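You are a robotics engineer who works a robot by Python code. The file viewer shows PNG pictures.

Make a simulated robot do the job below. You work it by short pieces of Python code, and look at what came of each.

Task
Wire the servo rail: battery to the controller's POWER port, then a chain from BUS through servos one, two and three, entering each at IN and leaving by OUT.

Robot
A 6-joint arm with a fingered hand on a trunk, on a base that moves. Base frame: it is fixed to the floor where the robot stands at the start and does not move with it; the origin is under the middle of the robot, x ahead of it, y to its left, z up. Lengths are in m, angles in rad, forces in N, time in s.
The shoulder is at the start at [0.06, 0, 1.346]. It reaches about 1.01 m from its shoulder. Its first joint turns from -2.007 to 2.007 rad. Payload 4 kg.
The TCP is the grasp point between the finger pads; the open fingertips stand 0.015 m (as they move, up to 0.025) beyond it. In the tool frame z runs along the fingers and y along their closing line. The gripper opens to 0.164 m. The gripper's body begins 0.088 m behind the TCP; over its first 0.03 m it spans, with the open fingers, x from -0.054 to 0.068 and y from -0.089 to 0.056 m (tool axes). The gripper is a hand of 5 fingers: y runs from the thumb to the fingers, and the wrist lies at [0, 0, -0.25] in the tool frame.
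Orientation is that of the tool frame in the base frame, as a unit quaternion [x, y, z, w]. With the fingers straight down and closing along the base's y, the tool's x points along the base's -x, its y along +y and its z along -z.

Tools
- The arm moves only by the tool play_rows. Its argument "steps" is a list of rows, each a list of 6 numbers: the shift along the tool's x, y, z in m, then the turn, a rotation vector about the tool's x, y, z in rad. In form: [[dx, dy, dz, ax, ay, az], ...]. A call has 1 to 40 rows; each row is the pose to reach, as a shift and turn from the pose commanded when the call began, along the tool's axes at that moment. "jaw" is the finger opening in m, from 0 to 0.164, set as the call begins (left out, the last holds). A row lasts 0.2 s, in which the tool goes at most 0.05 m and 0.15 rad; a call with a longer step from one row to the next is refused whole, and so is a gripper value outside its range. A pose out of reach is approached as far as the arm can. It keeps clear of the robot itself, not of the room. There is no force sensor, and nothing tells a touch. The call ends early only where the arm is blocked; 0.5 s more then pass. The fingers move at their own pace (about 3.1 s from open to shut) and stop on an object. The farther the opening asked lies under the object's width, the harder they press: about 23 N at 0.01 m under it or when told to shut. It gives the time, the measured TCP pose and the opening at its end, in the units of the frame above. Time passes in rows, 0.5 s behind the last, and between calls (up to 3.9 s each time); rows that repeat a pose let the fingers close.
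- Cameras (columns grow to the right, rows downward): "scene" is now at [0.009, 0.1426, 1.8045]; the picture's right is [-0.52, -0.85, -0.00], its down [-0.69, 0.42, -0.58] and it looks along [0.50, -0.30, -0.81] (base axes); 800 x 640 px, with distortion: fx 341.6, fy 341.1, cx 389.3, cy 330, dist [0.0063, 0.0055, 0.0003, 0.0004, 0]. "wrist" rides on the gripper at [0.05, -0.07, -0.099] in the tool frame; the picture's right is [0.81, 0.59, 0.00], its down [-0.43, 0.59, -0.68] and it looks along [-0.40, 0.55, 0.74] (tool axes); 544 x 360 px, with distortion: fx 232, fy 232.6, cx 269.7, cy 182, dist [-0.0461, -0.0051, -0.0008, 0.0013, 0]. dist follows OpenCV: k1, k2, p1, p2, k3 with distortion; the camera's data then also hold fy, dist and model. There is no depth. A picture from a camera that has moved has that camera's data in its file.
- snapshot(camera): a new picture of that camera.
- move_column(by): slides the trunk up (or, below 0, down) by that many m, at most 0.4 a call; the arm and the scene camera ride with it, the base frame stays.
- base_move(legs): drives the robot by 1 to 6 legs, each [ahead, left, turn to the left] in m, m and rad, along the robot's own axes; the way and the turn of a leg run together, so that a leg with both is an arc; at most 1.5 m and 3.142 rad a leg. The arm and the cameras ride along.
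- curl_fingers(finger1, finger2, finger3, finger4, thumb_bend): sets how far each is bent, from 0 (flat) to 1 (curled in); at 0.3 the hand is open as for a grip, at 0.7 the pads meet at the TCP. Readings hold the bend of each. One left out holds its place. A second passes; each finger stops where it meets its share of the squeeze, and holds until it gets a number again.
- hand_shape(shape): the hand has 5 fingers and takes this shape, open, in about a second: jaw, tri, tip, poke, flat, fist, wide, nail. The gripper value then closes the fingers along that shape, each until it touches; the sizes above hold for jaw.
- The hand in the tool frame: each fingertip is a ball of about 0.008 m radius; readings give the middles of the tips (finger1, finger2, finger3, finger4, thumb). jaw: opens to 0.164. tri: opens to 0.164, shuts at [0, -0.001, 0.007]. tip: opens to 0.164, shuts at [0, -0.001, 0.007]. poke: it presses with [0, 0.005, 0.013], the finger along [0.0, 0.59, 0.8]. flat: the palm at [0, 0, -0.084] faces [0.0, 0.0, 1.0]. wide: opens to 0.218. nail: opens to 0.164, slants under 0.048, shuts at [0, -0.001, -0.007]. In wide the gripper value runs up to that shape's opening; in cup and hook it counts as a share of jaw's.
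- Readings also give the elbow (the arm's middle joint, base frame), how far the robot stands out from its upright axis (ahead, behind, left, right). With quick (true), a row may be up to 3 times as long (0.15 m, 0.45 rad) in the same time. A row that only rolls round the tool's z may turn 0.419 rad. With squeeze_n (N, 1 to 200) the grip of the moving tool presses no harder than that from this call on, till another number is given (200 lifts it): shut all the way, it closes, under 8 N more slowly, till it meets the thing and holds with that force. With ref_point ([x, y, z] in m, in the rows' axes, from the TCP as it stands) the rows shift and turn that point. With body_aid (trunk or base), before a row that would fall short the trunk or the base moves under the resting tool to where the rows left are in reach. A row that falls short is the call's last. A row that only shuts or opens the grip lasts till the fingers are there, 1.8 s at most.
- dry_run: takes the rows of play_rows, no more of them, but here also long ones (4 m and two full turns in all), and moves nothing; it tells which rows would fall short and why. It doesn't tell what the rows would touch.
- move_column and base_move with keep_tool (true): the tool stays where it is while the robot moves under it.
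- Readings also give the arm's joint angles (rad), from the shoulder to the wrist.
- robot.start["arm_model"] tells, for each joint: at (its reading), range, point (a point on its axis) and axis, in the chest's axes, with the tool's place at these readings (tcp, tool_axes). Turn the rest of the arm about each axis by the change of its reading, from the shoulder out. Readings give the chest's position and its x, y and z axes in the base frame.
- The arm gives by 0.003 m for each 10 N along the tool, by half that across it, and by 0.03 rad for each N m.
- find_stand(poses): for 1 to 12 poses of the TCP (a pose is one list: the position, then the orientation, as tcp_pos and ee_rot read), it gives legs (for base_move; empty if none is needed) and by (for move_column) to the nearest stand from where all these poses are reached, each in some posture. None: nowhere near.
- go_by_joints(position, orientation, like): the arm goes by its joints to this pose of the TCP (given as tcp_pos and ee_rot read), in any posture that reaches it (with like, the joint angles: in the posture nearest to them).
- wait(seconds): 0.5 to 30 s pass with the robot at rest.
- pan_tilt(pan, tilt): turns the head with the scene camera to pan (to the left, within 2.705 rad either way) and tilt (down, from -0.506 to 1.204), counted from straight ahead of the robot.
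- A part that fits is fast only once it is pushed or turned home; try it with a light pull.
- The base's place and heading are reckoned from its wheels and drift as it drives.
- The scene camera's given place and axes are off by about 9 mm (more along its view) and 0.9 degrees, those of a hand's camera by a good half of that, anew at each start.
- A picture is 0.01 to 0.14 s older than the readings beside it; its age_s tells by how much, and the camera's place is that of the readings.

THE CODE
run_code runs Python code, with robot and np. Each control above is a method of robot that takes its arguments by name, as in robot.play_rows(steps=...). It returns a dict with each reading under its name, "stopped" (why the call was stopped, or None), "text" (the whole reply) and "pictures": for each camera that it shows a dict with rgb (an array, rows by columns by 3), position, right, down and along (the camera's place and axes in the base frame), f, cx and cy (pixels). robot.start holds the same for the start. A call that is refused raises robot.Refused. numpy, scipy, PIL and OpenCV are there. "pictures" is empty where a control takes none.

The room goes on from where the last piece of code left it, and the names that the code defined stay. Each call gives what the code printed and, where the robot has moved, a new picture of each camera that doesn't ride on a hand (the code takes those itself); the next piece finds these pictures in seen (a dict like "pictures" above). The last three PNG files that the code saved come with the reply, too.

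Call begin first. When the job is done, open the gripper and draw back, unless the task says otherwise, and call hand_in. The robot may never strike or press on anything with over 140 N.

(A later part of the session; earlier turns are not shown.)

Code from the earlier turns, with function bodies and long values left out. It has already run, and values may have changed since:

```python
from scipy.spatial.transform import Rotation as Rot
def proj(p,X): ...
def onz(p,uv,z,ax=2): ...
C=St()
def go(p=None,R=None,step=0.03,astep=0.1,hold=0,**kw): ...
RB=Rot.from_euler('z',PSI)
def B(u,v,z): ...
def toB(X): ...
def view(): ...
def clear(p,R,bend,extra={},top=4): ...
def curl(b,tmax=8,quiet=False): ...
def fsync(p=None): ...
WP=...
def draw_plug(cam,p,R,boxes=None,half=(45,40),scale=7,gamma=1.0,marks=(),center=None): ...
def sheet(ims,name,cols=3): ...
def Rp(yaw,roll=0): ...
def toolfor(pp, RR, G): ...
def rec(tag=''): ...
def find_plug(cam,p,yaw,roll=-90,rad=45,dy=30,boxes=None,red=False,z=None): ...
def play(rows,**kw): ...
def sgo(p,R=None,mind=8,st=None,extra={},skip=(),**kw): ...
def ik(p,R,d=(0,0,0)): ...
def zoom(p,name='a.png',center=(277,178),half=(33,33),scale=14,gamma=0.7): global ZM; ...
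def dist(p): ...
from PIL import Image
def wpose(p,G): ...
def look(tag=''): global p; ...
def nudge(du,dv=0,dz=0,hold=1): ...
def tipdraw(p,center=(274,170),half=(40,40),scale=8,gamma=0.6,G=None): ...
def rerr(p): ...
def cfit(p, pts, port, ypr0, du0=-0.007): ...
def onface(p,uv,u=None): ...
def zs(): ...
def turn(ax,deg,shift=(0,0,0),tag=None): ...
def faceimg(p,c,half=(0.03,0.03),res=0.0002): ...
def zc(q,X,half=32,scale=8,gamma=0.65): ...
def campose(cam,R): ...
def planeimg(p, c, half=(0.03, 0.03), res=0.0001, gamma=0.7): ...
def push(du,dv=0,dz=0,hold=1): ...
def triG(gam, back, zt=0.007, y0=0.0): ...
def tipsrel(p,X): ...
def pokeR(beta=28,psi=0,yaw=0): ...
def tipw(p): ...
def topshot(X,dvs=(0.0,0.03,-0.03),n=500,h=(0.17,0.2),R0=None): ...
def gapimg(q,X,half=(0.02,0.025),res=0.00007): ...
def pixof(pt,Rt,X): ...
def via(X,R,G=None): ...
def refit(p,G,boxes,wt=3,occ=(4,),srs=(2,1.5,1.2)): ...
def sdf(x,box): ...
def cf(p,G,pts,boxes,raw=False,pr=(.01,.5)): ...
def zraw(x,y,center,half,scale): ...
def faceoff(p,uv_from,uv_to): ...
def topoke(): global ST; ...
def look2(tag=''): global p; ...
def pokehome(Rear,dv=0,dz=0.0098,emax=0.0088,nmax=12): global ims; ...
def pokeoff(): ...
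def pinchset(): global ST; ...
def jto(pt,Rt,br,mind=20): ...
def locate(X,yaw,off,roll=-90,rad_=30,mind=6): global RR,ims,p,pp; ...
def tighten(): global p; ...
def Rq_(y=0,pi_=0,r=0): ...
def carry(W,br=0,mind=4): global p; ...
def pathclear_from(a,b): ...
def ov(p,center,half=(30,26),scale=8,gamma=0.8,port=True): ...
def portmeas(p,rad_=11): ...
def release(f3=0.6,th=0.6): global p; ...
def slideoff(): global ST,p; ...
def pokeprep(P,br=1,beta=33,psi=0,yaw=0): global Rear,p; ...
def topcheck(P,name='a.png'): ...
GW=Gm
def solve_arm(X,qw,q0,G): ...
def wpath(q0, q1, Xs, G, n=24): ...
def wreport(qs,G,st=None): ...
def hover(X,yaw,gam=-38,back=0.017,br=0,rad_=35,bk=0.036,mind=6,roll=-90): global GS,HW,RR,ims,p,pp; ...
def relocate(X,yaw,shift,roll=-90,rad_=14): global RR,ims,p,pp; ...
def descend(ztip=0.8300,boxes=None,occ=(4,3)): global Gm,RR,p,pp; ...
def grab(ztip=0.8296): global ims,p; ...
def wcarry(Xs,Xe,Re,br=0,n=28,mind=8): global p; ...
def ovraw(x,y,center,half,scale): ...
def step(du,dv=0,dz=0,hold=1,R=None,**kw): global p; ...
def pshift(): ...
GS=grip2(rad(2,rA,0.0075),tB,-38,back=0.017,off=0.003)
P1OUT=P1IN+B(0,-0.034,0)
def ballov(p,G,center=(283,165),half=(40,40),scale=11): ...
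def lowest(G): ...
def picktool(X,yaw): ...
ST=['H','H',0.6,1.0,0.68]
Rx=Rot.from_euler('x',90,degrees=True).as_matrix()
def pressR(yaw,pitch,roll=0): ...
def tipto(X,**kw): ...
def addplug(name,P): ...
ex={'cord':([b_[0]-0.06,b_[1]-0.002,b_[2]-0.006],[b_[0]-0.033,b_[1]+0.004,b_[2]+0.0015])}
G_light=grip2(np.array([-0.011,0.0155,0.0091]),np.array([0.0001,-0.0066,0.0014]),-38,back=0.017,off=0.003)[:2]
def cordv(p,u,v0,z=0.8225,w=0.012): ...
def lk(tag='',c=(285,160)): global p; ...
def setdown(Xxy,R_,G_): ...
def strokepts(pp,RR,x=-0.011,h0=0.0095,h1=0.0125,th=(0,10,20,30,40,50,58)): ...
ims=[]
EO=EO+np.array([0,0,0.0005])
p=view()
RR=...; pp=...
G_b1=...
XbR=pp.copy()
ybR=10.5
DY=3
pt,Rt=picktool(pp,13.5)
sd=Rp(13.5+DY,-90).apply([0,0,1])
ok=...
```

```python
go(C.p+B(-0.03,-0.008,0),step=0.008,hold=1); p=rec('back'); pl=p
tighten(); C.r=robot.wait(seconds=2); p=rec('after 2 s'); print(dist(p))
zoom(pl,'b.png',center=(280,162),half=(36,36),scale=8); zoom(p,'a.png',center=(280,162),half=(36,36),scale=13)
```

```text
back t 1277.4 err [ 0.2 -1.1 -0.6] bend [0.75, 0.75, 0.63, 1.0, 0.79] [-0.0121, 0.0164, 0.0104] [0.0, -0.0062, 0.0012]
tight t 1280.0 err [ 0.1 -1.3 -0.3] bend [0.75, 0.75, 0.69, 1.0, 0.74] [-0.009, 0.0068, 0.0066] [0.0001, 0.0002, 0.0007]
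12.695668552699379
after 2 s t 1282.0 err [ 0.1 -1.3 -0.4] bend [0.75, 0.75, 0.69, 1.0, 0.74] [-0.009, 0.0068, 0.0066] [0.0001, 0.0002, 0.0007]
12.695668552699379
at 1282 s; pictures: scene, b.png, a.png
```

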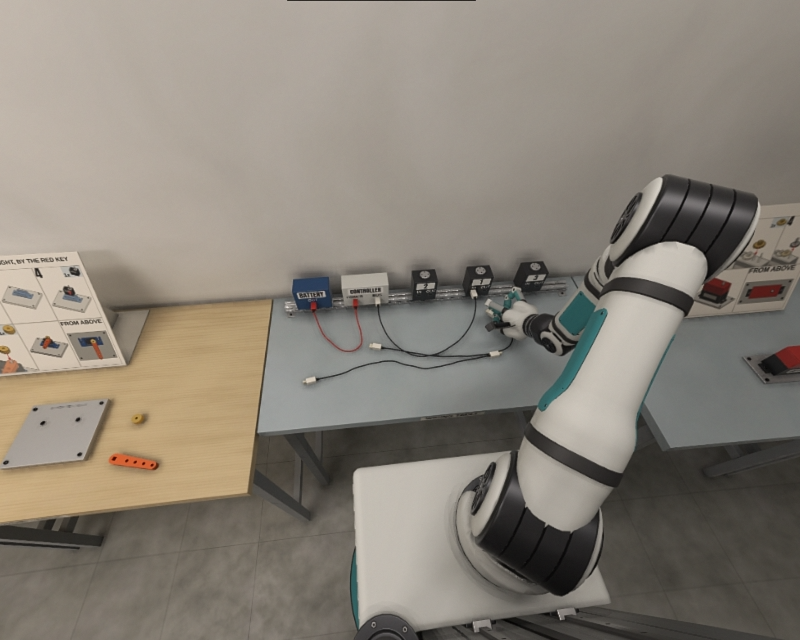

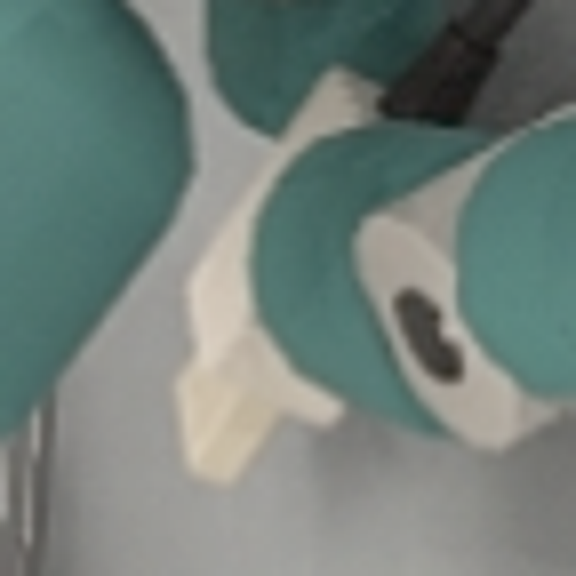

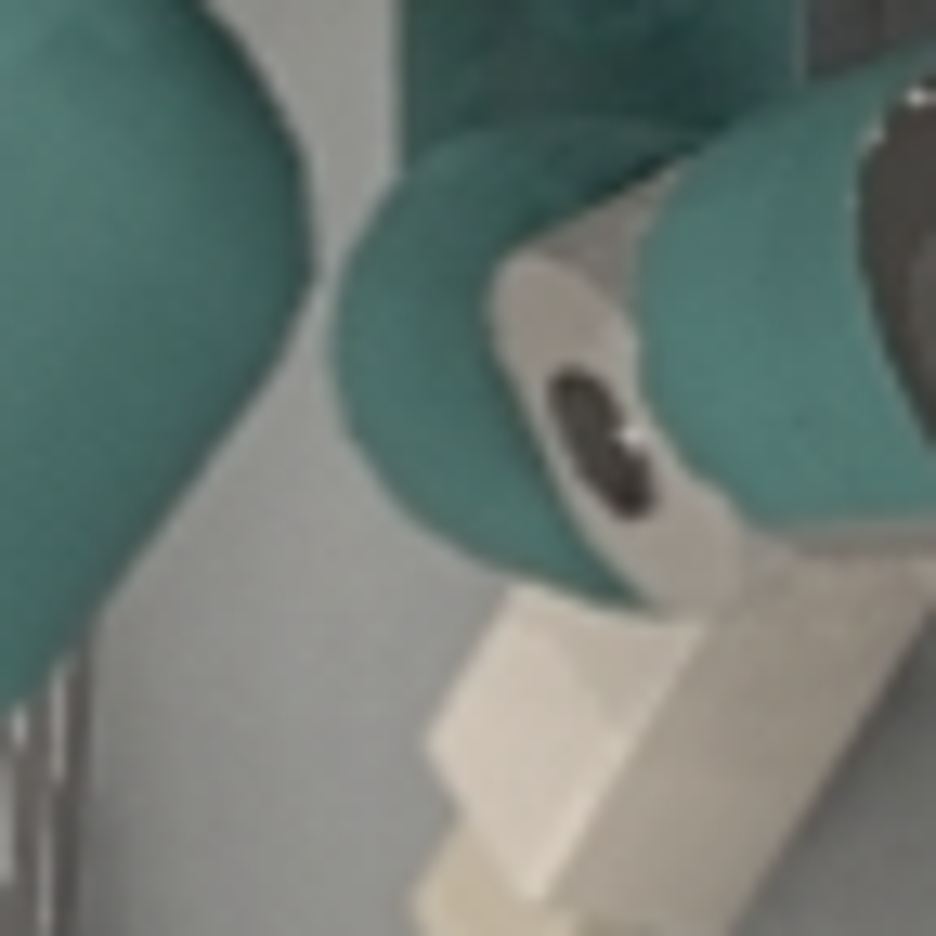

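```python
play([(C.p,C.R)],squeeze_n=12); go(C.p+[0,0,0.012],step=0.006); curl([None,None,0.58,None,0.66]); curl([None,None,0.6,None,0.68]); ST=['H','H',0.6,1.0,0.68]
sgo(C.p+B(-0.028,-0.012,0.004),hold=2,mind=5); p=view(); fsync(p)
Image.fromarray(p['rgb']).resize((1088,720),Image.LANCZOS).save('w.png')
zoom(p,'a.png',center=(272,122),half=(36,36),scale=10)
```

```text
t 1286.9 bend [0.75, 0.75, 0.57, 1.0, 0.67] tips [[0.0263, -0.0095, -0.0317], [0.0158, 0.0214, -0.032], [-0.0202, 0.0284, 0.0068], [0.0204, 0.0059, -0.0469], [0.0001, -0.0115, 0.0025]]
t 1288.6 bend [0.75, 0.75, 0.6, 1.0, 0.69] tips [[0.0263, -0.0095, -0.0317], [0.0158, 0.0214, -0.032], [-0.0166, 0.0232, 0.0068], [0.0204, 0.0059, -0.0469], [0.0004, -0.0074, 0.0034]]
at 1290 s; pictures: scene, w.png, a.png
```

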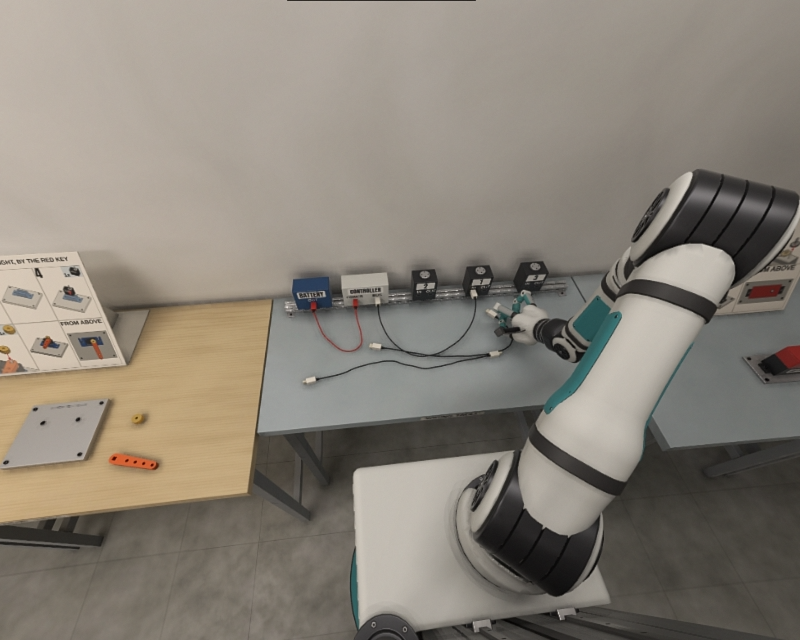

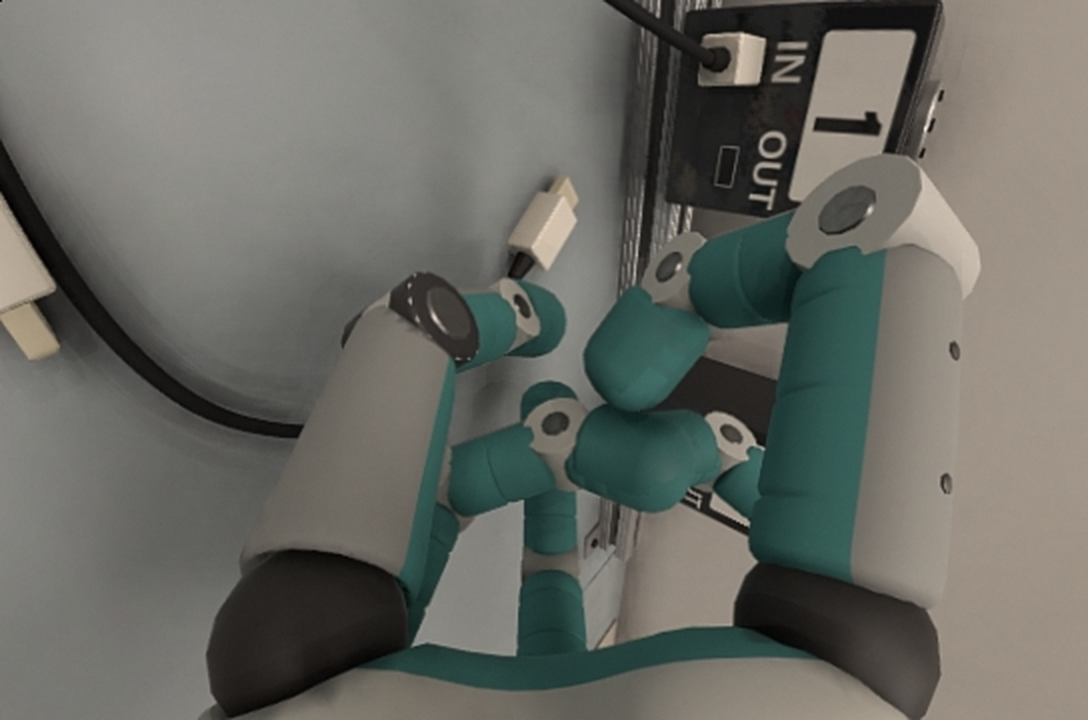

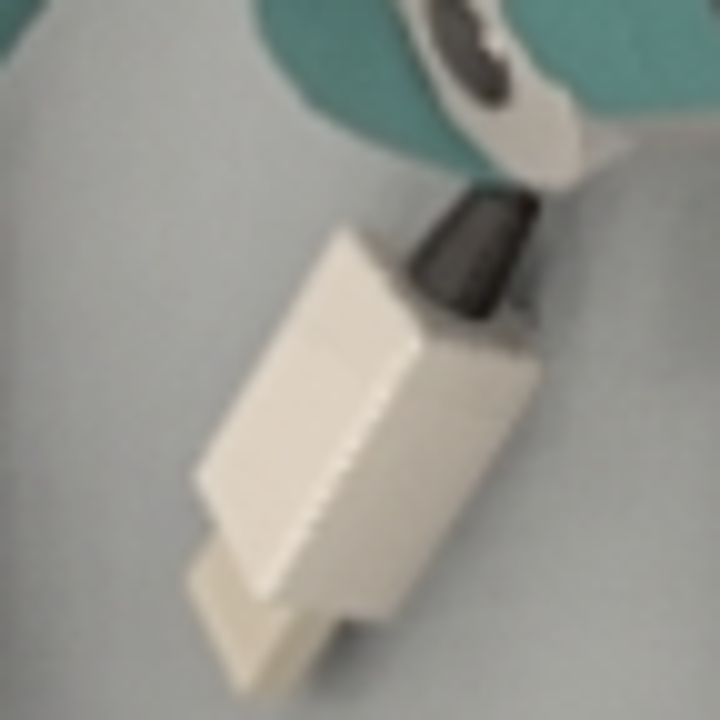

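```python
pnow=p
zoom(pl,'b.png',center=(280,162),half=(36,36),scale=8)
FP=[(0,-0.0061,0.0065),(0,0.0061,0.0065),(0,0.0061,-0.0065),(0.0088,-0.0059,0.0023),(0.0088,0.0059,0.0023),(0.0088,0.0059,-0.0023),(-0.0238,-0.0061,0.0065),(-0.0318,0,0)]
Gl=cf(pl,(G_light[0],G_light[1]@Rx),list(zip(FP,[(187,290),(203,370),(331,426),(174,385),(190,471),(233,488),(337,64),(476,44)])),WP)
print(Gl[0]*1e3,Gl[1].round(2))
for R_ in (Rq_(0,0,0),Rq_(3,3,3)):
    t=toolfor(P1OUT+B(-0.0045,0,0),R_,Gl); print([q[[4,5,6]].round(2) for q in ik(*t)],clear(*t,['H','H',0.63,1.0,0.70],extra=ex,top=5))
ballov(pl,Gl,center=(280,162)).save('a.png')
```

```text
res [ 0.3  0.2  0.2  0.1 -0.8 -0.3  0.  -0.2  0.1  0.2 -0.5 -0.1 -0.   0.3  0.1 -0.5] sdf [np.float64(7.4), np.float64(7.5)] sd [0.2 0.3 0.5] [1.2 0.9 1.1]
  tip [10.5  2.9 29.5] ypr [31.1 -1.3 10.2] [[-20.3, -13.5, 3.6], [-19.0, 13.6, 4.9]]
[ 4.4356  2.9133 22.7917] [[ 0.67  0.38  0.64]
 [-0.   -0.86  0.52]
 [ 0.74 -0.35 -0.57]]
[array([-2.85,  0.7 , -2.34]), array([ 0.29, -0.7 ,  0.8 ])] [(-9.3, 'thumb_bend.1', 'b_1in'), (-7.3, 'thumb_bend.1', 'cord'), (-4.6, 'thumb_bend.2', 'p_1in'), (4.3, 'finger1.1', 's1'), (9.1, 'finger4.1', 'cord')]
[array([-2.97,  0.58, -2.28]), array([ 0.17, -0.58,  0.86])] [(-6.1, 'thumb_bend.1', 'b_1in'), (-4.4, 'thumb_bend.1', 'cord'), (-3.0, 'thumb_bend.2', 'p_1in'), (4.3, 'finger1.1', 's1'), (13.2, 'thumb_bend.2', 's1')]
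at 1290 s; pictures: b.png, a.png
```

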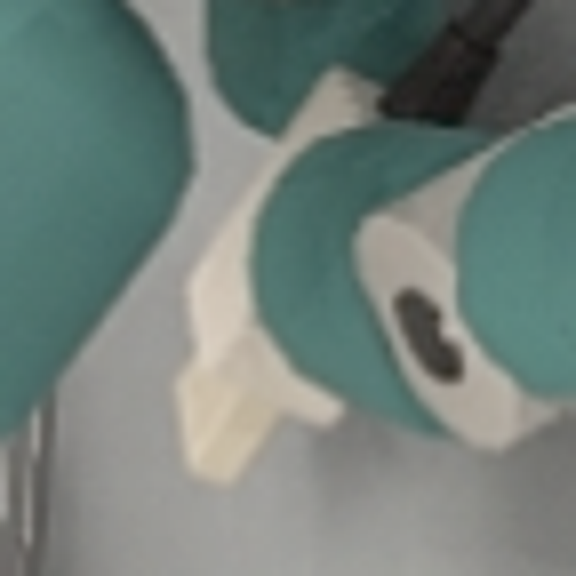

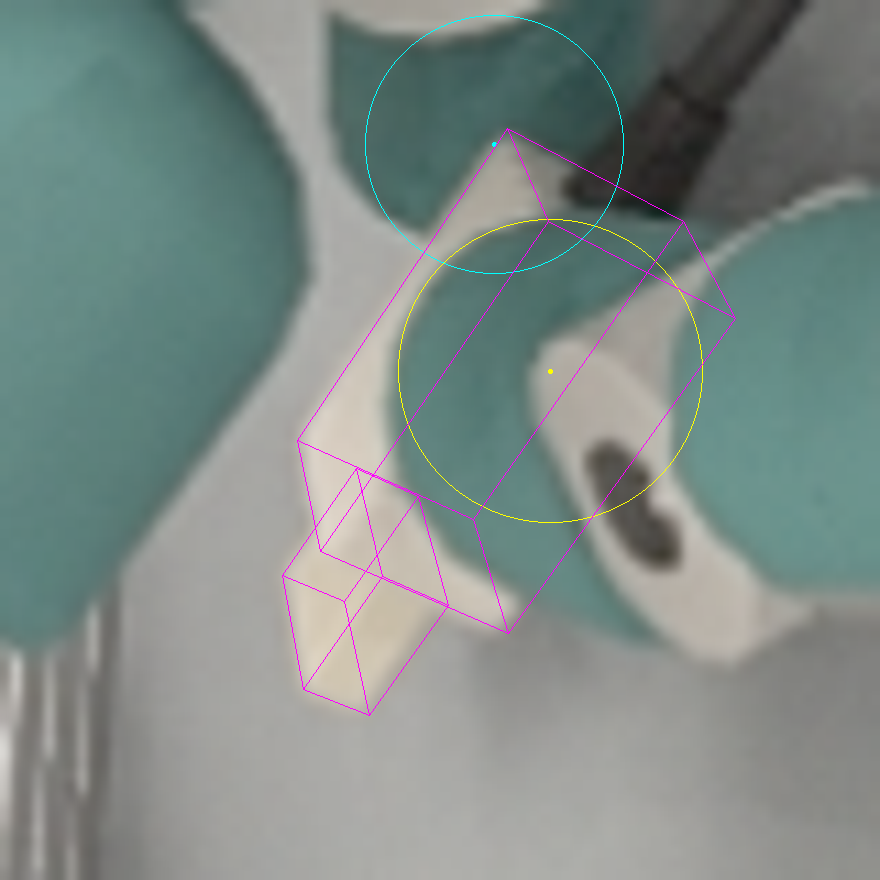

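```python
p=pnow
pp,RR=find_plug(p,onz(p,np.array([279.,100.]),0.827),35,roll=0,rad=12); Image.fromarray(draw_plug(p,pp,RR,boxes=WP,scale=7)).save('a.png')
yb=(RB.inv()*RR).as_euler('ZYX',degrees=True)[0]; lf=RR.apply([0,1,0]); T3=np.array(C.r['fingertips'][2])
for dy in (0,15):
  for dr in (0,-10):
    for pit in (0,12):
      Rt=Rq_(yb+dy,pit,-90+dr)*Rot.from_matrix(GS[1]).inv()
      o=[]
      for s_ in (-0.018,0,0.018):
          pt=pp+RR.apply([-0.012,0,0.0135])+lf*s_-Rt.apply(T3); o.append(clear(pt,Rt,ST,extra=ex,top=2))
      print(dy,dr,pit,ik(pt,Rt)[1][[4,5,6]].round(2),o)
```

```text
fit n 87 rms px 0.35 sd [0.1134 0.1121 9.5971]
score 0.87
plug at [ 0.7637 -0.3564  0.827 ] yaw,pitch,roll [38.  0.  0.]
0 0 0 [-1.45 -0.84  1.45] [[(10.2, 'thumb_bend.2', 'bench'), (11.6, 'finger3.2', 'bench')], [(10.2, 'thumb_bend.2', 'bench'), (11.6, 'finger3.2', 'bench')], [(10.2, 'thumb_bend.2', 'bench'), (11.6, 'finger3.2', 'bench')]]
0 0 12 [-1.6  -0.62  1.65] [[(9.6, 'thumb_bend.2', 'bench'), (11.7, 'finger3.2', 'bench')], [(9.6, 'thumb_bend.2', 'bench'), (11.7, 'finger3.2', 'bench')], [(9.6, 'thumb_bend.2', 'bench'), (11.7, 'finger3.2', 'bench')]]
0 -10 0 [-1.23 -0.85  1.13] [[(3.5, 'thumb_bend.2', 'bench'), (11.8, 'finger3.2', 'bench')], [(3.5, 'thumb_bend.2', 'bench'), (11.8, 'finger3.2', 'bench')], [(3.5, 'thumb_bend.2', 'bench'), (11.8, 'finger3.2', 'bench')]]
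0 -10 12 [-1.3  -0.6   1.24] [[(3.1, 'thumb_bend.2', 'bench'), (11.8, 'finger3.2', 'bench')], [(3.1, 'thumb_bend.2', 'bench'), (11.8, 'finger3.2', 'bench')], [(3.1, 'thumb_bend.2', 'bench'), (11.8, 'finger3.2', 'bench')]]
15 0 0 [-1.81 -0.95  1.57] [[(10.2, 'thumb_bend.2', 'bench'), (11.6, 'finger3.2', 'bench')], [(10.2, 'thumb_bend.2', 'bench'), (11.6, 'finger3.2', 'bench')], [(10.2, 'thumb_bend.2', 'bench'), (11.6, 'finger3.2', 'bench')]]
15 0 12 [-1.93 -0.75  1.73] [[(9.6, 'thumb_bend.2', 'bench'), (11.7, 'finger3.2', 'bench')], [(9.6, 'thumb_bend.2', 'bench'), (11.7, 'finger3.2', 'bench')], [(9.6, 'thumb_bend.2', 'bench'), (11.7, 'finger3.2', 'bench')]]
15 -10 0 [-1.63 -0.92  1.27] [[(3.5, 'thumb_bend.2', 'bench'), (11.8, 'finger3.2', 'bench')], [(3.5, 'thumb_bend.2', 'bench'), (11.8, 'finger3.2', 'bench')], [(3.5, 'thumb_bend.2', 'bench'), (11.8, 'finger3.2', 'bench')]]
15 -10 12 [-1.71 -0.7   1.37] [[(3.1, 'thumb_bend.2', 'bench'), (11.8, 'finger3.2', 'bench')], [(3.1, 'thumb_bend.2', 'bench'), (11.8, 'finger3.2', 'bench')], [(3.1, 'thumb_bend.2', 'bench'), (11.8, 'finger3.2', 'bench')]]
at 1290 s; pictures: a.png
```

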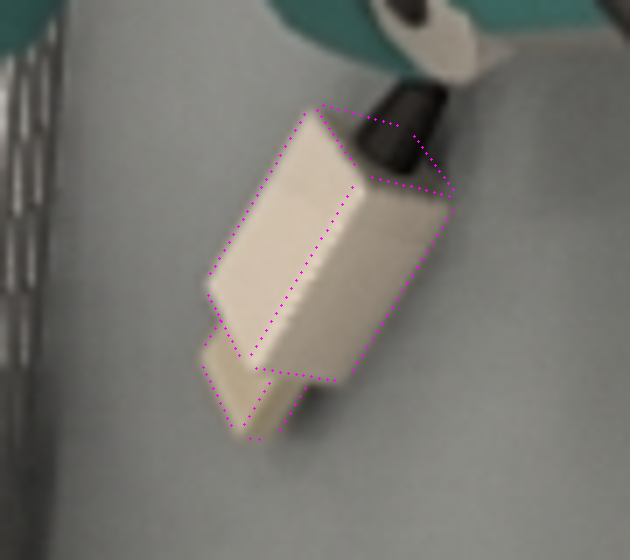

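```python
Rt=Rq_(yb,8,-90-1)*Rot.from_matrix(GS[1]).inv()
Xt=pp+RR.apply([-0.012,-0.002,0.0145])
def f3to(X,**kw): go(X-C.R.apply(T3)-EO,**kw)
def lk3(tag='',c=(268,178)):
    global p
    p=view(); t=p['pt']+p['Rt'].apply(p['tips'][2]); print(tag,'err',toB(((p['pt']+p['pm'])/2-C.p)*1e3).round(1),'f3 in plug',(RR.inv().apply(t-pp)*1e3).round(1),(p['tips'][2]*1e3).round(1))
    ims.append(draw_plug(p,pp,RR,boxes=WP,scale=4,half=(40,40)))
EO=np.zeros(3); ims=[]
sgo(C.p+[0,0,0.015]); sgo(Xt+[0,0,0.018]-Rt.apply(T3),Rt,hold=1); lk3()
f3to(Xt+[0,0,0.004],step=0.006,hold=2); lk3()
EO=((p['pt']+p['pm'])/2-C.p)*0.7
sheet(ims,'a.png',2); Image.fromarray(p['rgb']).resize((1088,720),Image.LANCZOS).save('w.png')
```

```text
err [ 1.  -1.   0.3] f3 in plug [-12.   -3.1  33. ] [-16.6  23.2   6.8]
 err [ 0.2 -2.2  1.3] f3 in plug [-13.1  -4.6  19.1] [-16.6  23.2   6.8]
at 1293 s; pictures: scene, a.png, w.png
```

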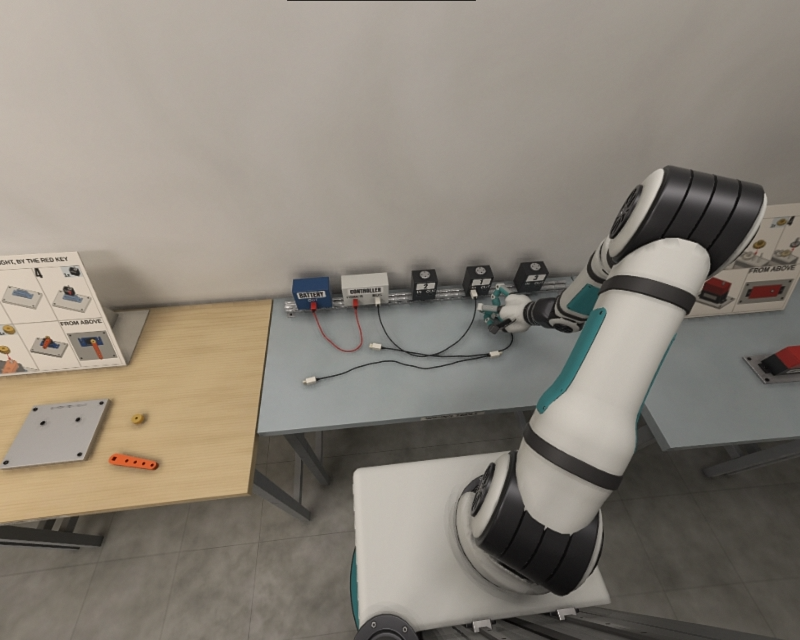

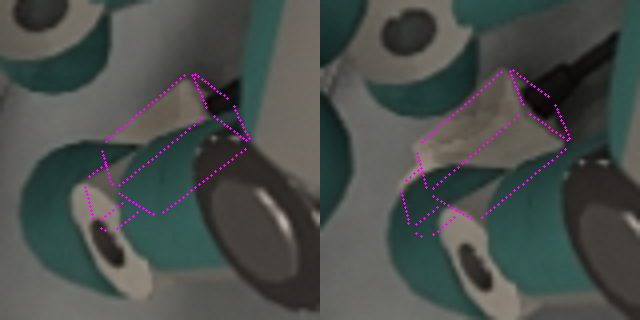

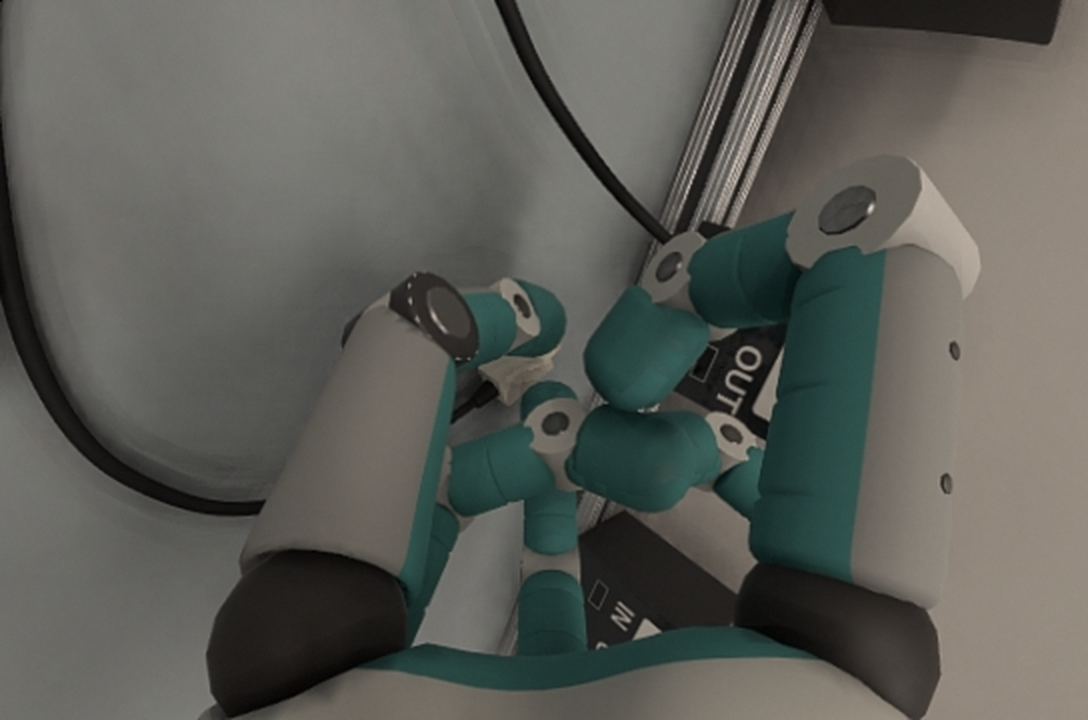

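```python
ims=[]; Xt=pp+RR.apply([-0.012,-0.001,0.0145])
f3to(Xt+[0,0,-0.001],step=0.003,hold=1); lk3(0)
f3to(Xt+[0,0,-0.004],step=0.003,hold=1); lk3(0)
for s_ in (4,8):
    f3to(Xt-lf*s_*1e-3+[0,0,-0.004],step=0.002,hold=1); lk3(s_)
sheet(ims,'a.png',4)
```

```text
0 err [ 0.5 -1.6  2.2] f3 in plug [-11.4  -1.3  15.9] [-15.5  23.3   5.6]
0 err [ 0.2 -1.8  3.8] f3 in plug [-13.   -1.7  14.7] [-15.8  22.8   5.6]
4 err [ 1.7 -1.8  3.6] f3 in plug [-10.8  -2.8  15.7] [-13.7  20.8   4.7]
8 err [ 0.8 -0.9  2.9] f3 in plug [-10.6  -4.9  15.1] [-13.7  20.8   4.7]
at 1297 s; pictures: scene, a.png
```

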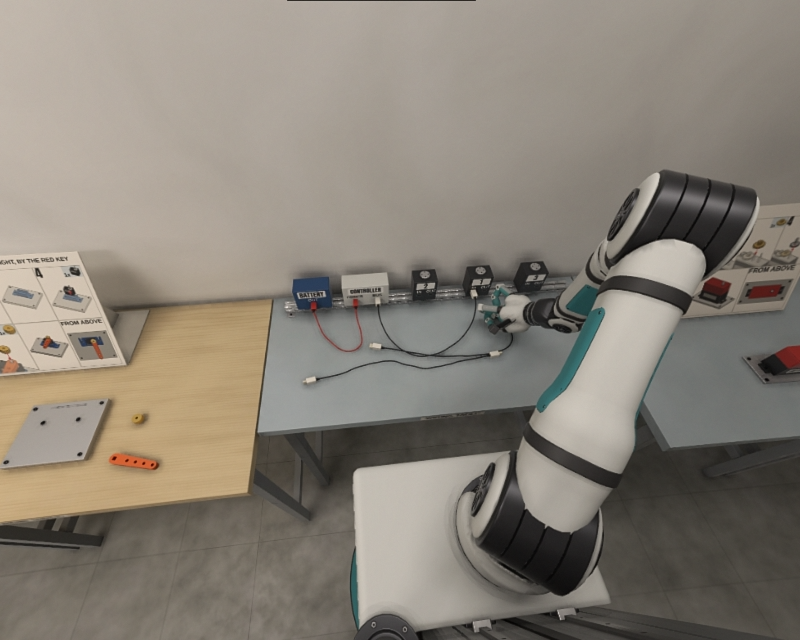

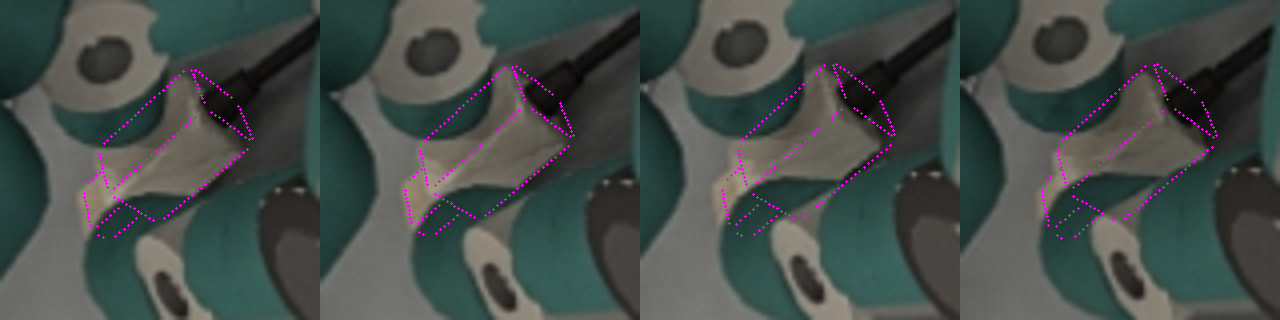

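```python
ims=[]
for s_,h_ in ((11,-3),(14,-2.5),(17,-2.5),(20,-3)):
    f3to(Xt-lf*s_*1e-3+[0,0,h_*1e-3],step=0.002,hold=1); lk3(s_)
sheet(ims,'a.png',4)
```

```text
11 err [-0.1 -0.4  1.5] f3 in plug [-11.  -11.3  11.1] [-16.9  22.6   7.1]
14 err [ 0.9 -0.7  0.7] f3 in plug [-11.7 -14.6  12. ] [-16.7  23.1   6.1]
17 err [ 0.2 -0.1  0.9] f3 in plug [-11.5 -16.4  12.4] [-16.7  23.1   6.1]
20 err [-0.8 -0.9 -0.5] f3 in plug [-13.5 -20.9  10.3] [-16.7  23.1   6.1]
at 1300 s; pictures: scene, a.png
```

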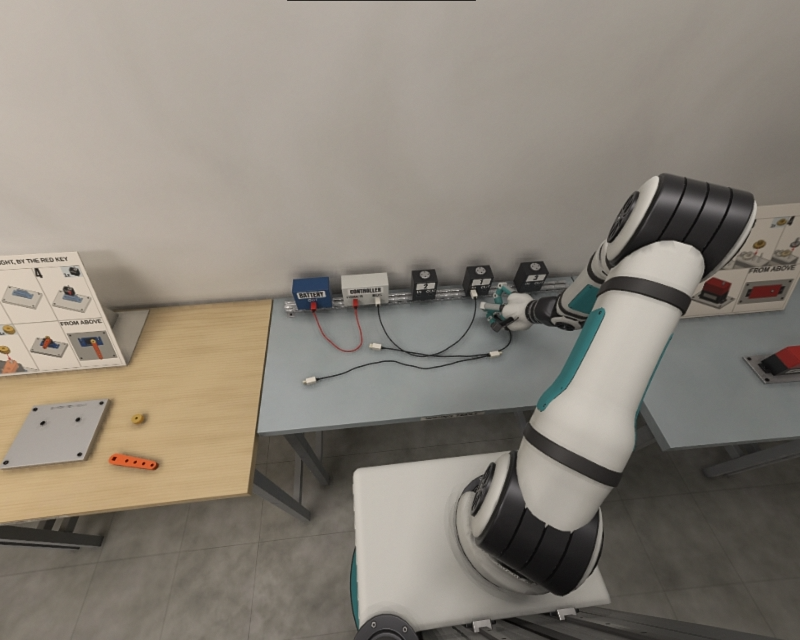

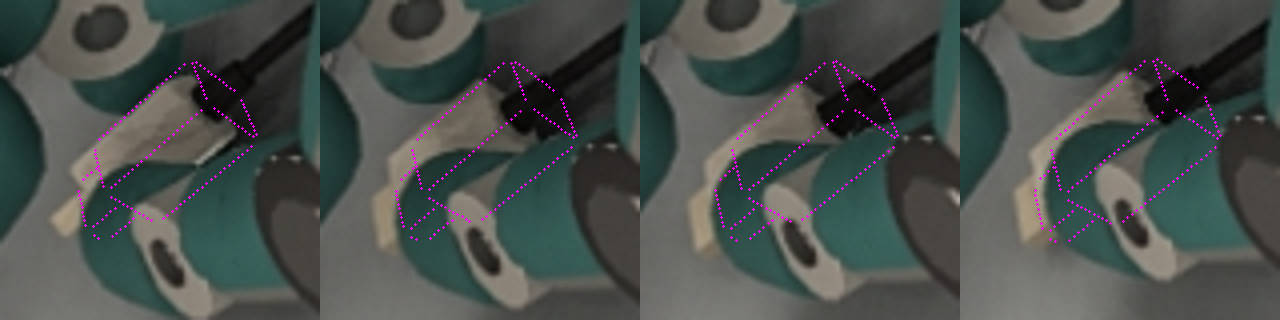

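```python
go(C.p+[0,0,0.012],step=0.006); sgo(C.p+RR.apply([-0.035,-0.012,0])+[0,0,0.002],hold=2); p=view()
zoom(p,'b.png',center=tuple(np.round(proj(p,pp+RR.apply([-0.01,0,0]))).astype(int)),half=(36,36),scale=8)
try:
    pp,RR=find_plug(p,pp,yb,roll=0,rad=14)
except AssertionError as e: print(e)
Image.fromarray(draw_plug(p,pp,RR,boxes=WP,scale=7)).save('a.png')
```

```text
fit n 92 rms px 0.31 sd [0.1215 0.1019 7.847 ]
score 0.83
plug at [ 0.7705 -0.3534  0.827 ] yaw,pitch,roll [37.2  0.   0. ]
at 1302 s; pictures: scene, b.png, a.png
```

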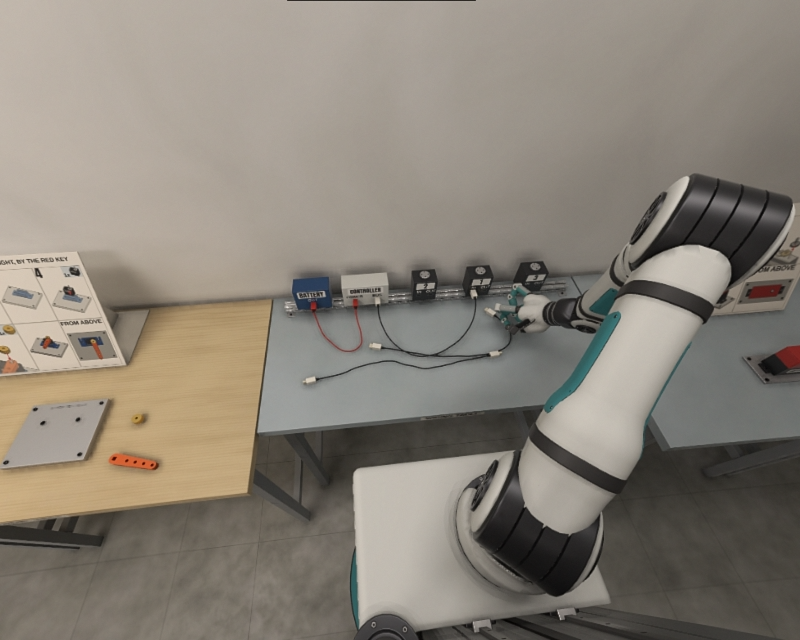

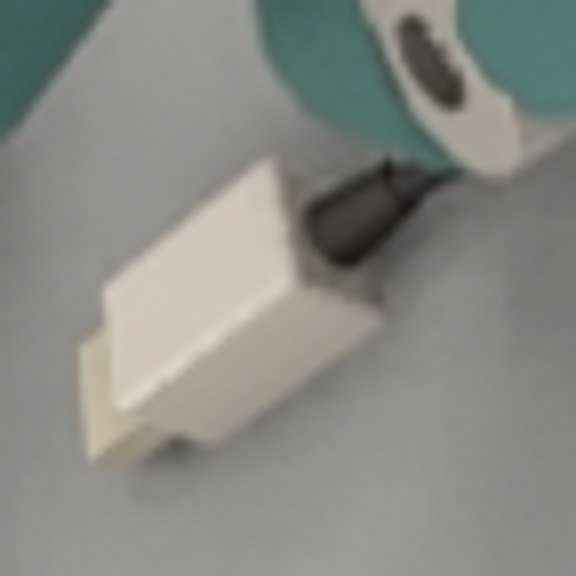

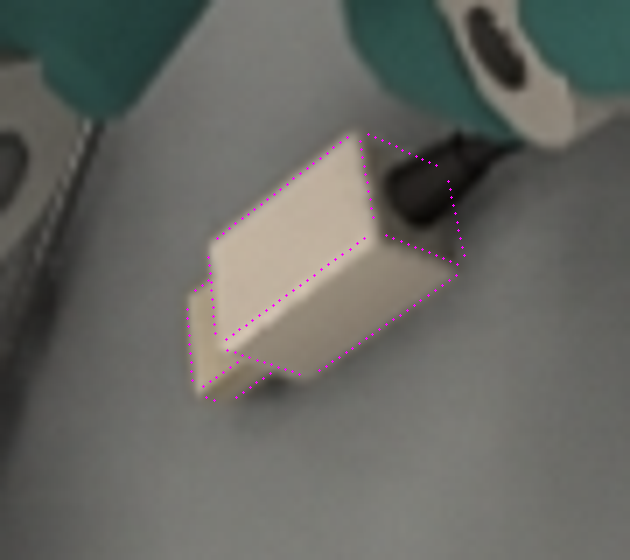

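```python
yb=37; lf=RR.apply([0,1,0]); T3=np.array(C.r['fingertips'][2])
Rt=Rq_(yb,8,-90-5)*Rot.from_matrix(GS[1]).inv(); Xt=pp+RR.apply([-0.012,0.0,0.0145])
print([clear(Xt+lf*s_-Rt.apply(T3),Rt,ST,extra=ex,top=4) for s_ in (0,0.022)])
ims=[]; EO=np.zeros(3)
sgo(Xt+[0,0,0.014]-Rt.apply(T3),Rt); f3to(Xt+[0,0,0.004],step=0.006,hold=2); lk3()
EO=((p['pt']+p['pm'])/2-C.p)*0.7
f3to(Xt+[0,0,-0.0022],step=0.003,hold=1); lk3(0)
for s_,h_ in ((4,-2.2),(8,-2),(12,-2)):
    f3to(Xt+lf*s_*1e-3+[0,0,h_*1e-3],step=0.002,hold=1); lk3(s_)
sheet(ims[1:],'a.png',4)
```

```text
[[(7.1, 'thumb_bend.2', 'bench'), (12.3, 'finger3.2', 'bench'), (18.3, 'finger1.1', 'cord'), (23.3, 'finger4.0', 'bench')], [(7.1, 'thumb_bend.2', 'bench'), (12.3, 'finger3.2', 'bench'), (16.2, 'finger2.2', 'cord'), (23.3, 'finger4.0', 'bench')]]
 err [0.7 0.5 2.9] f3 in plug [-11.1  -0.2  21.2] [-16.7  23.1   6.1]
0 err [ 1.7 -1.8  3.1] f3 in plug [-10.   -1.8  14.7] [-14.2  23.6   6.5]
4 err [ 0.7 -2.4  3.6] f3 in plug [-11.7  -0.7  16.5] [-14.2  26.2   5.2]
8 err [ 1.2 -1.6  1.9] f3 in plug [-9.9  3.5 16.1] [-13.7  27.2   5.3]
12 err [ 1.  -0.7  0.9] f3 in plug [-10.4  10.9  14.2] [-14.   24.1   5.6]
at 1308 s; pictures: scene, a.png
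```

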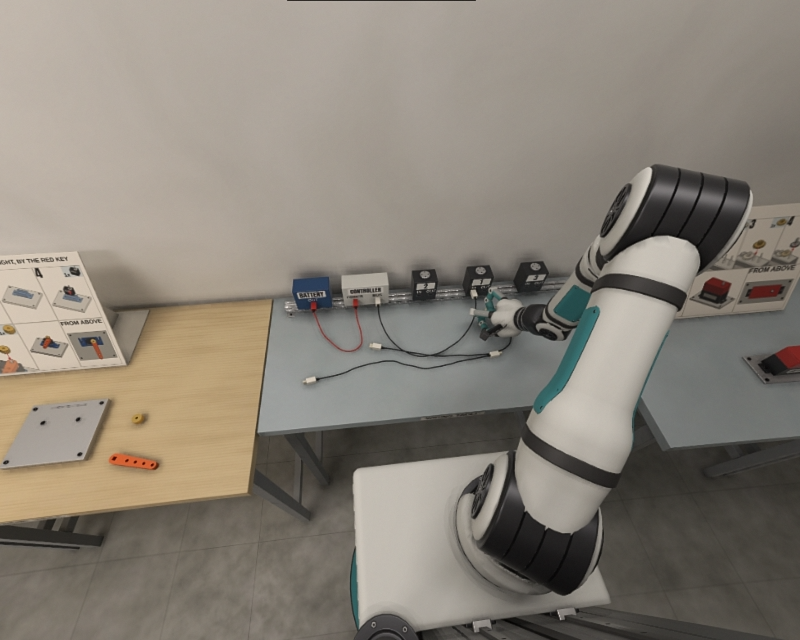

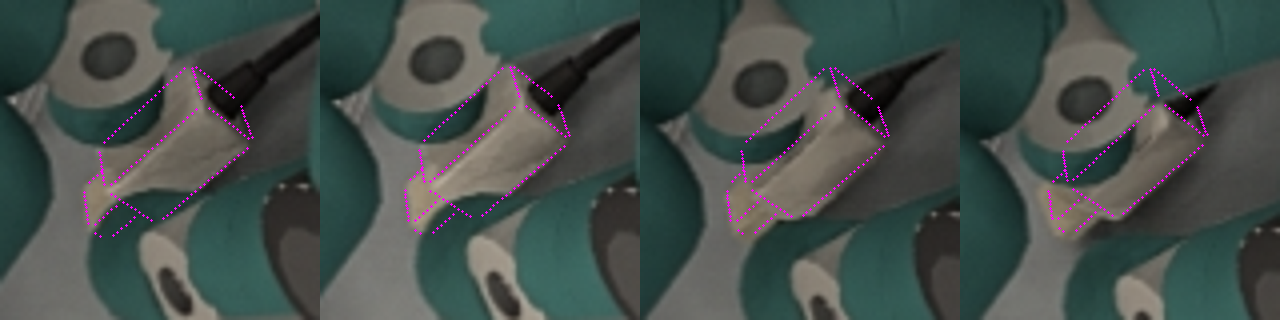

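```python
ims=[]
for s_,h_ in ((15,-2.3),(18,-3),(21,-3.8),(24,-4.6)):
    f3to(Xt+lf*s_*1e-3+[0,0,h_*1e-3],step=0.002,hold=1); lk3(s_)
sheet(ims,'a.png',4)
```

```text
15 err [ 1.4 -1.3  1.4] f3 in plug [-10.7  11.6  12.4] [-15.2  23.8   5.9]
18 err [ 1.1 -0.1  2.4] f3 in plug [-11.2  16.9  13. ] [-15.2  23.3   6.3]
21 err [ 0.2 -0.6 -0.1] f3 in plug [-13.   20.6   8.1] [-16.6  22.8   6.2]
24 err [ 1.4 -0.7  0.4] f3 in plug [-12.7  22.5   7.5] [-16.6  22.8   6.2]
at 1311 s; pictures: scene, a.png
```

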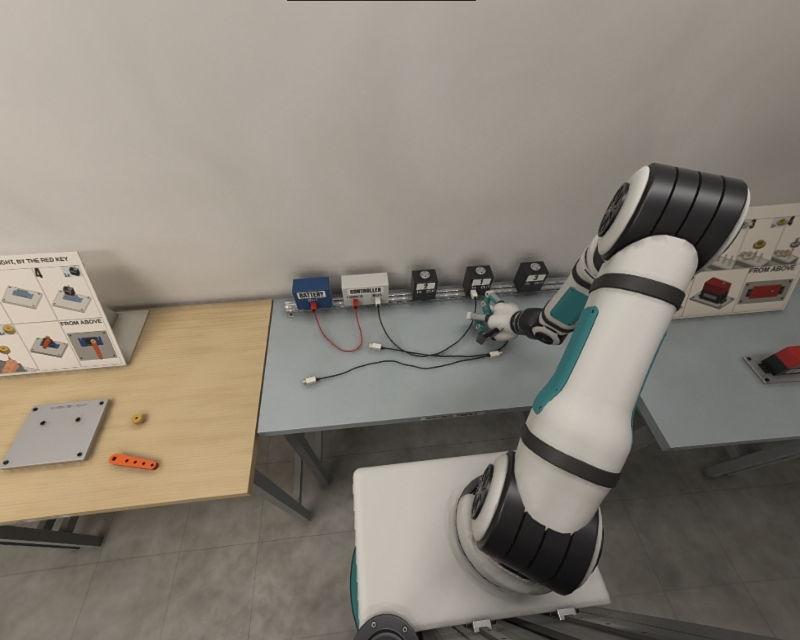

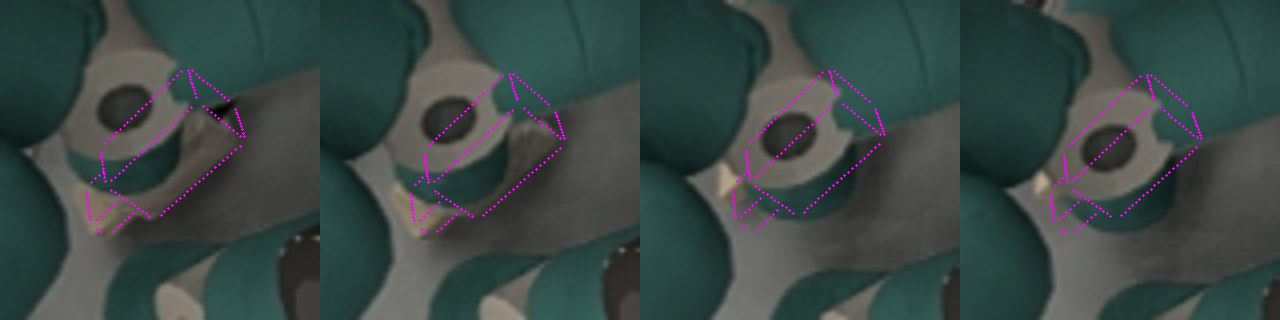

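```python
go(C.p+[0,0,0.018],step=0.006); sgo(C.p+RR.apply([-0.035,-0.045,0])+[0,0,0.002],hold=2); p=view()
zoom(p,'b.png',center=tuple(np.round(proj(p,pp+RR.apply([-0.01,0,0]))).astype(int)),half=(36,36),scale=8)
Image.fromarray(p['rgb']).resize((1088,720),Image.LANCZOS).save('w.png')
```

```text
at 1313 s; pictures: scene, b.png, w.png
```

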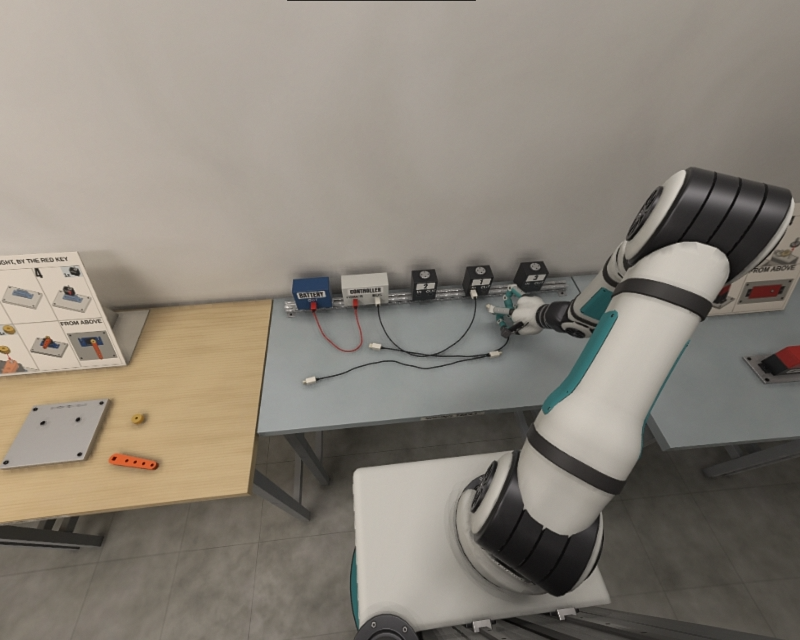

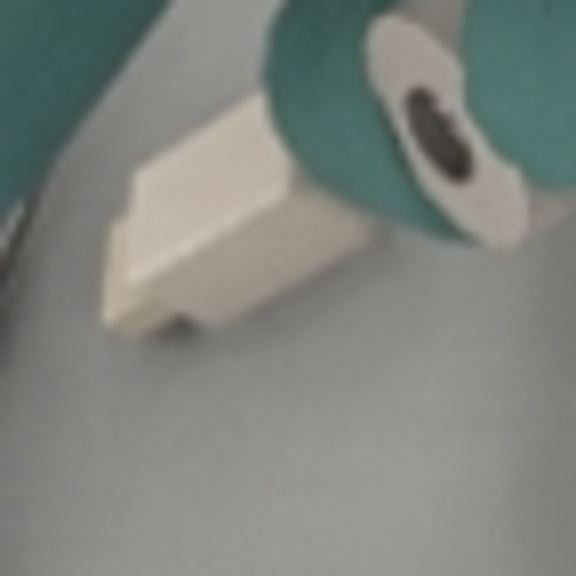

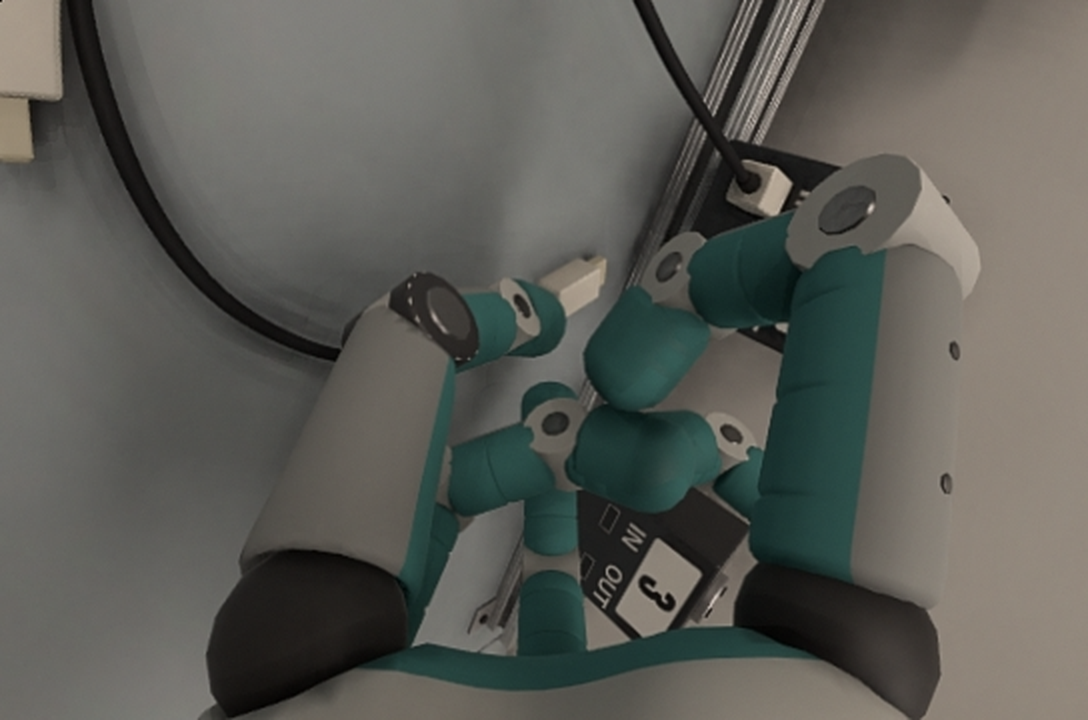

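```python
sgo(C.p+RR.apply([-0.012,0.0,0]),hold=2); p=view()
pp,RR=find_plug(p,pp+RR.apply([0,-0.012,0]),32,roll=0,rad=16); Image.fromarray(draw_plug(p,pp,RR,boxes=WP,scale=6)).save('b.png')
yb=(RB.inv()*RR).as_euler('ZYX',degrees=True)[0]; lf=RR.apply([0,1,0]); T3=np.array(C.r['fingertips'][2])
Rt=Rq_(yb,8,-90-7)*Rot.from_matrix(GS[1]).inv(); Xt=pp+RR.apply([-0.012,0.0005,0.0145])
print([clear(Xt+lf*s_-Rt.apply(T3),Rt,ST,extra=ex,top=4) for s_ in (0,0.022)])
ims=[]; EO=np.zeros(3)
sgo(Xt+[0,0,0.014]-Rt.apply(T3),Rt); f3to(Xt+[0,0,0.004],step=0.006,hold=2); lk3()
EO=((p['pt']+p['pm'])/2-C.p)*0.5
f3to(Xt+[0,0,-0.0022],step=0.003,hold=1); lk3(0)
for s_,h_ in ((5,-2.2),(9,-2),(12,-1.8),(14.5,-1.8)):
    f3to(Xt+lf*s_*1e-3+[0,0,h_*1e-3],step=0.002,hold=1); lk3(s_)
sheet(ims[1:],'a.png',5); Image.fromarray(draw_plug(p,pp,RR,boxes=WP,scale=9,half=(36,36))).save('c.png')
```

```text
fit n 92 rms px 0.41 sd [0.224  0.1501 9.3575]
score 0.81
plug at [ 0.7834 -0.3628  0.827 ] yaw,pitch,roll [27.4  0.   0. ]
[[(-0.2, 'finger1.2', 'cord'), (5.9, 'thumb_bend.2', 'bench'), (12.5, 'finger3.2', 'bench'), (22.5, 'finger4.0', 'bench')], [(5.9, 'thumb_bend.2', 'bench'), (12.5, 'finger3.2', 'bench'), (13.9, 'finger2.2', 'cord'), (14.2, 'finger1.2', 'cord')]]
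 err [ 0.4 -1.6  1.5] f3 in plug [-12.5  -2.1  19.9] [-16.6  22.8   6.2]
0 err [ 0.1 -0.9  2.4] f3 in plug [-10.5  -0.1  16.3] [-15.   24.    6.1]
5 err [ 1.5 -1.4  2.4] f3 in plug [-9.3  1.8 14.3] [-16.3  25.    6.9]
9 err [ 1.5 -1.1  2. ] f3 in plug [-9.6  6.  15.1] [-16.2  25.6   6.6]
12 err [ 1.3 -0.5  2.1] f3 in plug [-9.5  9.9 14.8] [-16.   25.1   6.4]
14.5 err [ 1.3 -1.   1.1] f3 in plug [-11.   13.6  15.6] [-16.   24.5   4.6]
at 1320 s; pictures: scene, b.png, a.png, c.png
```

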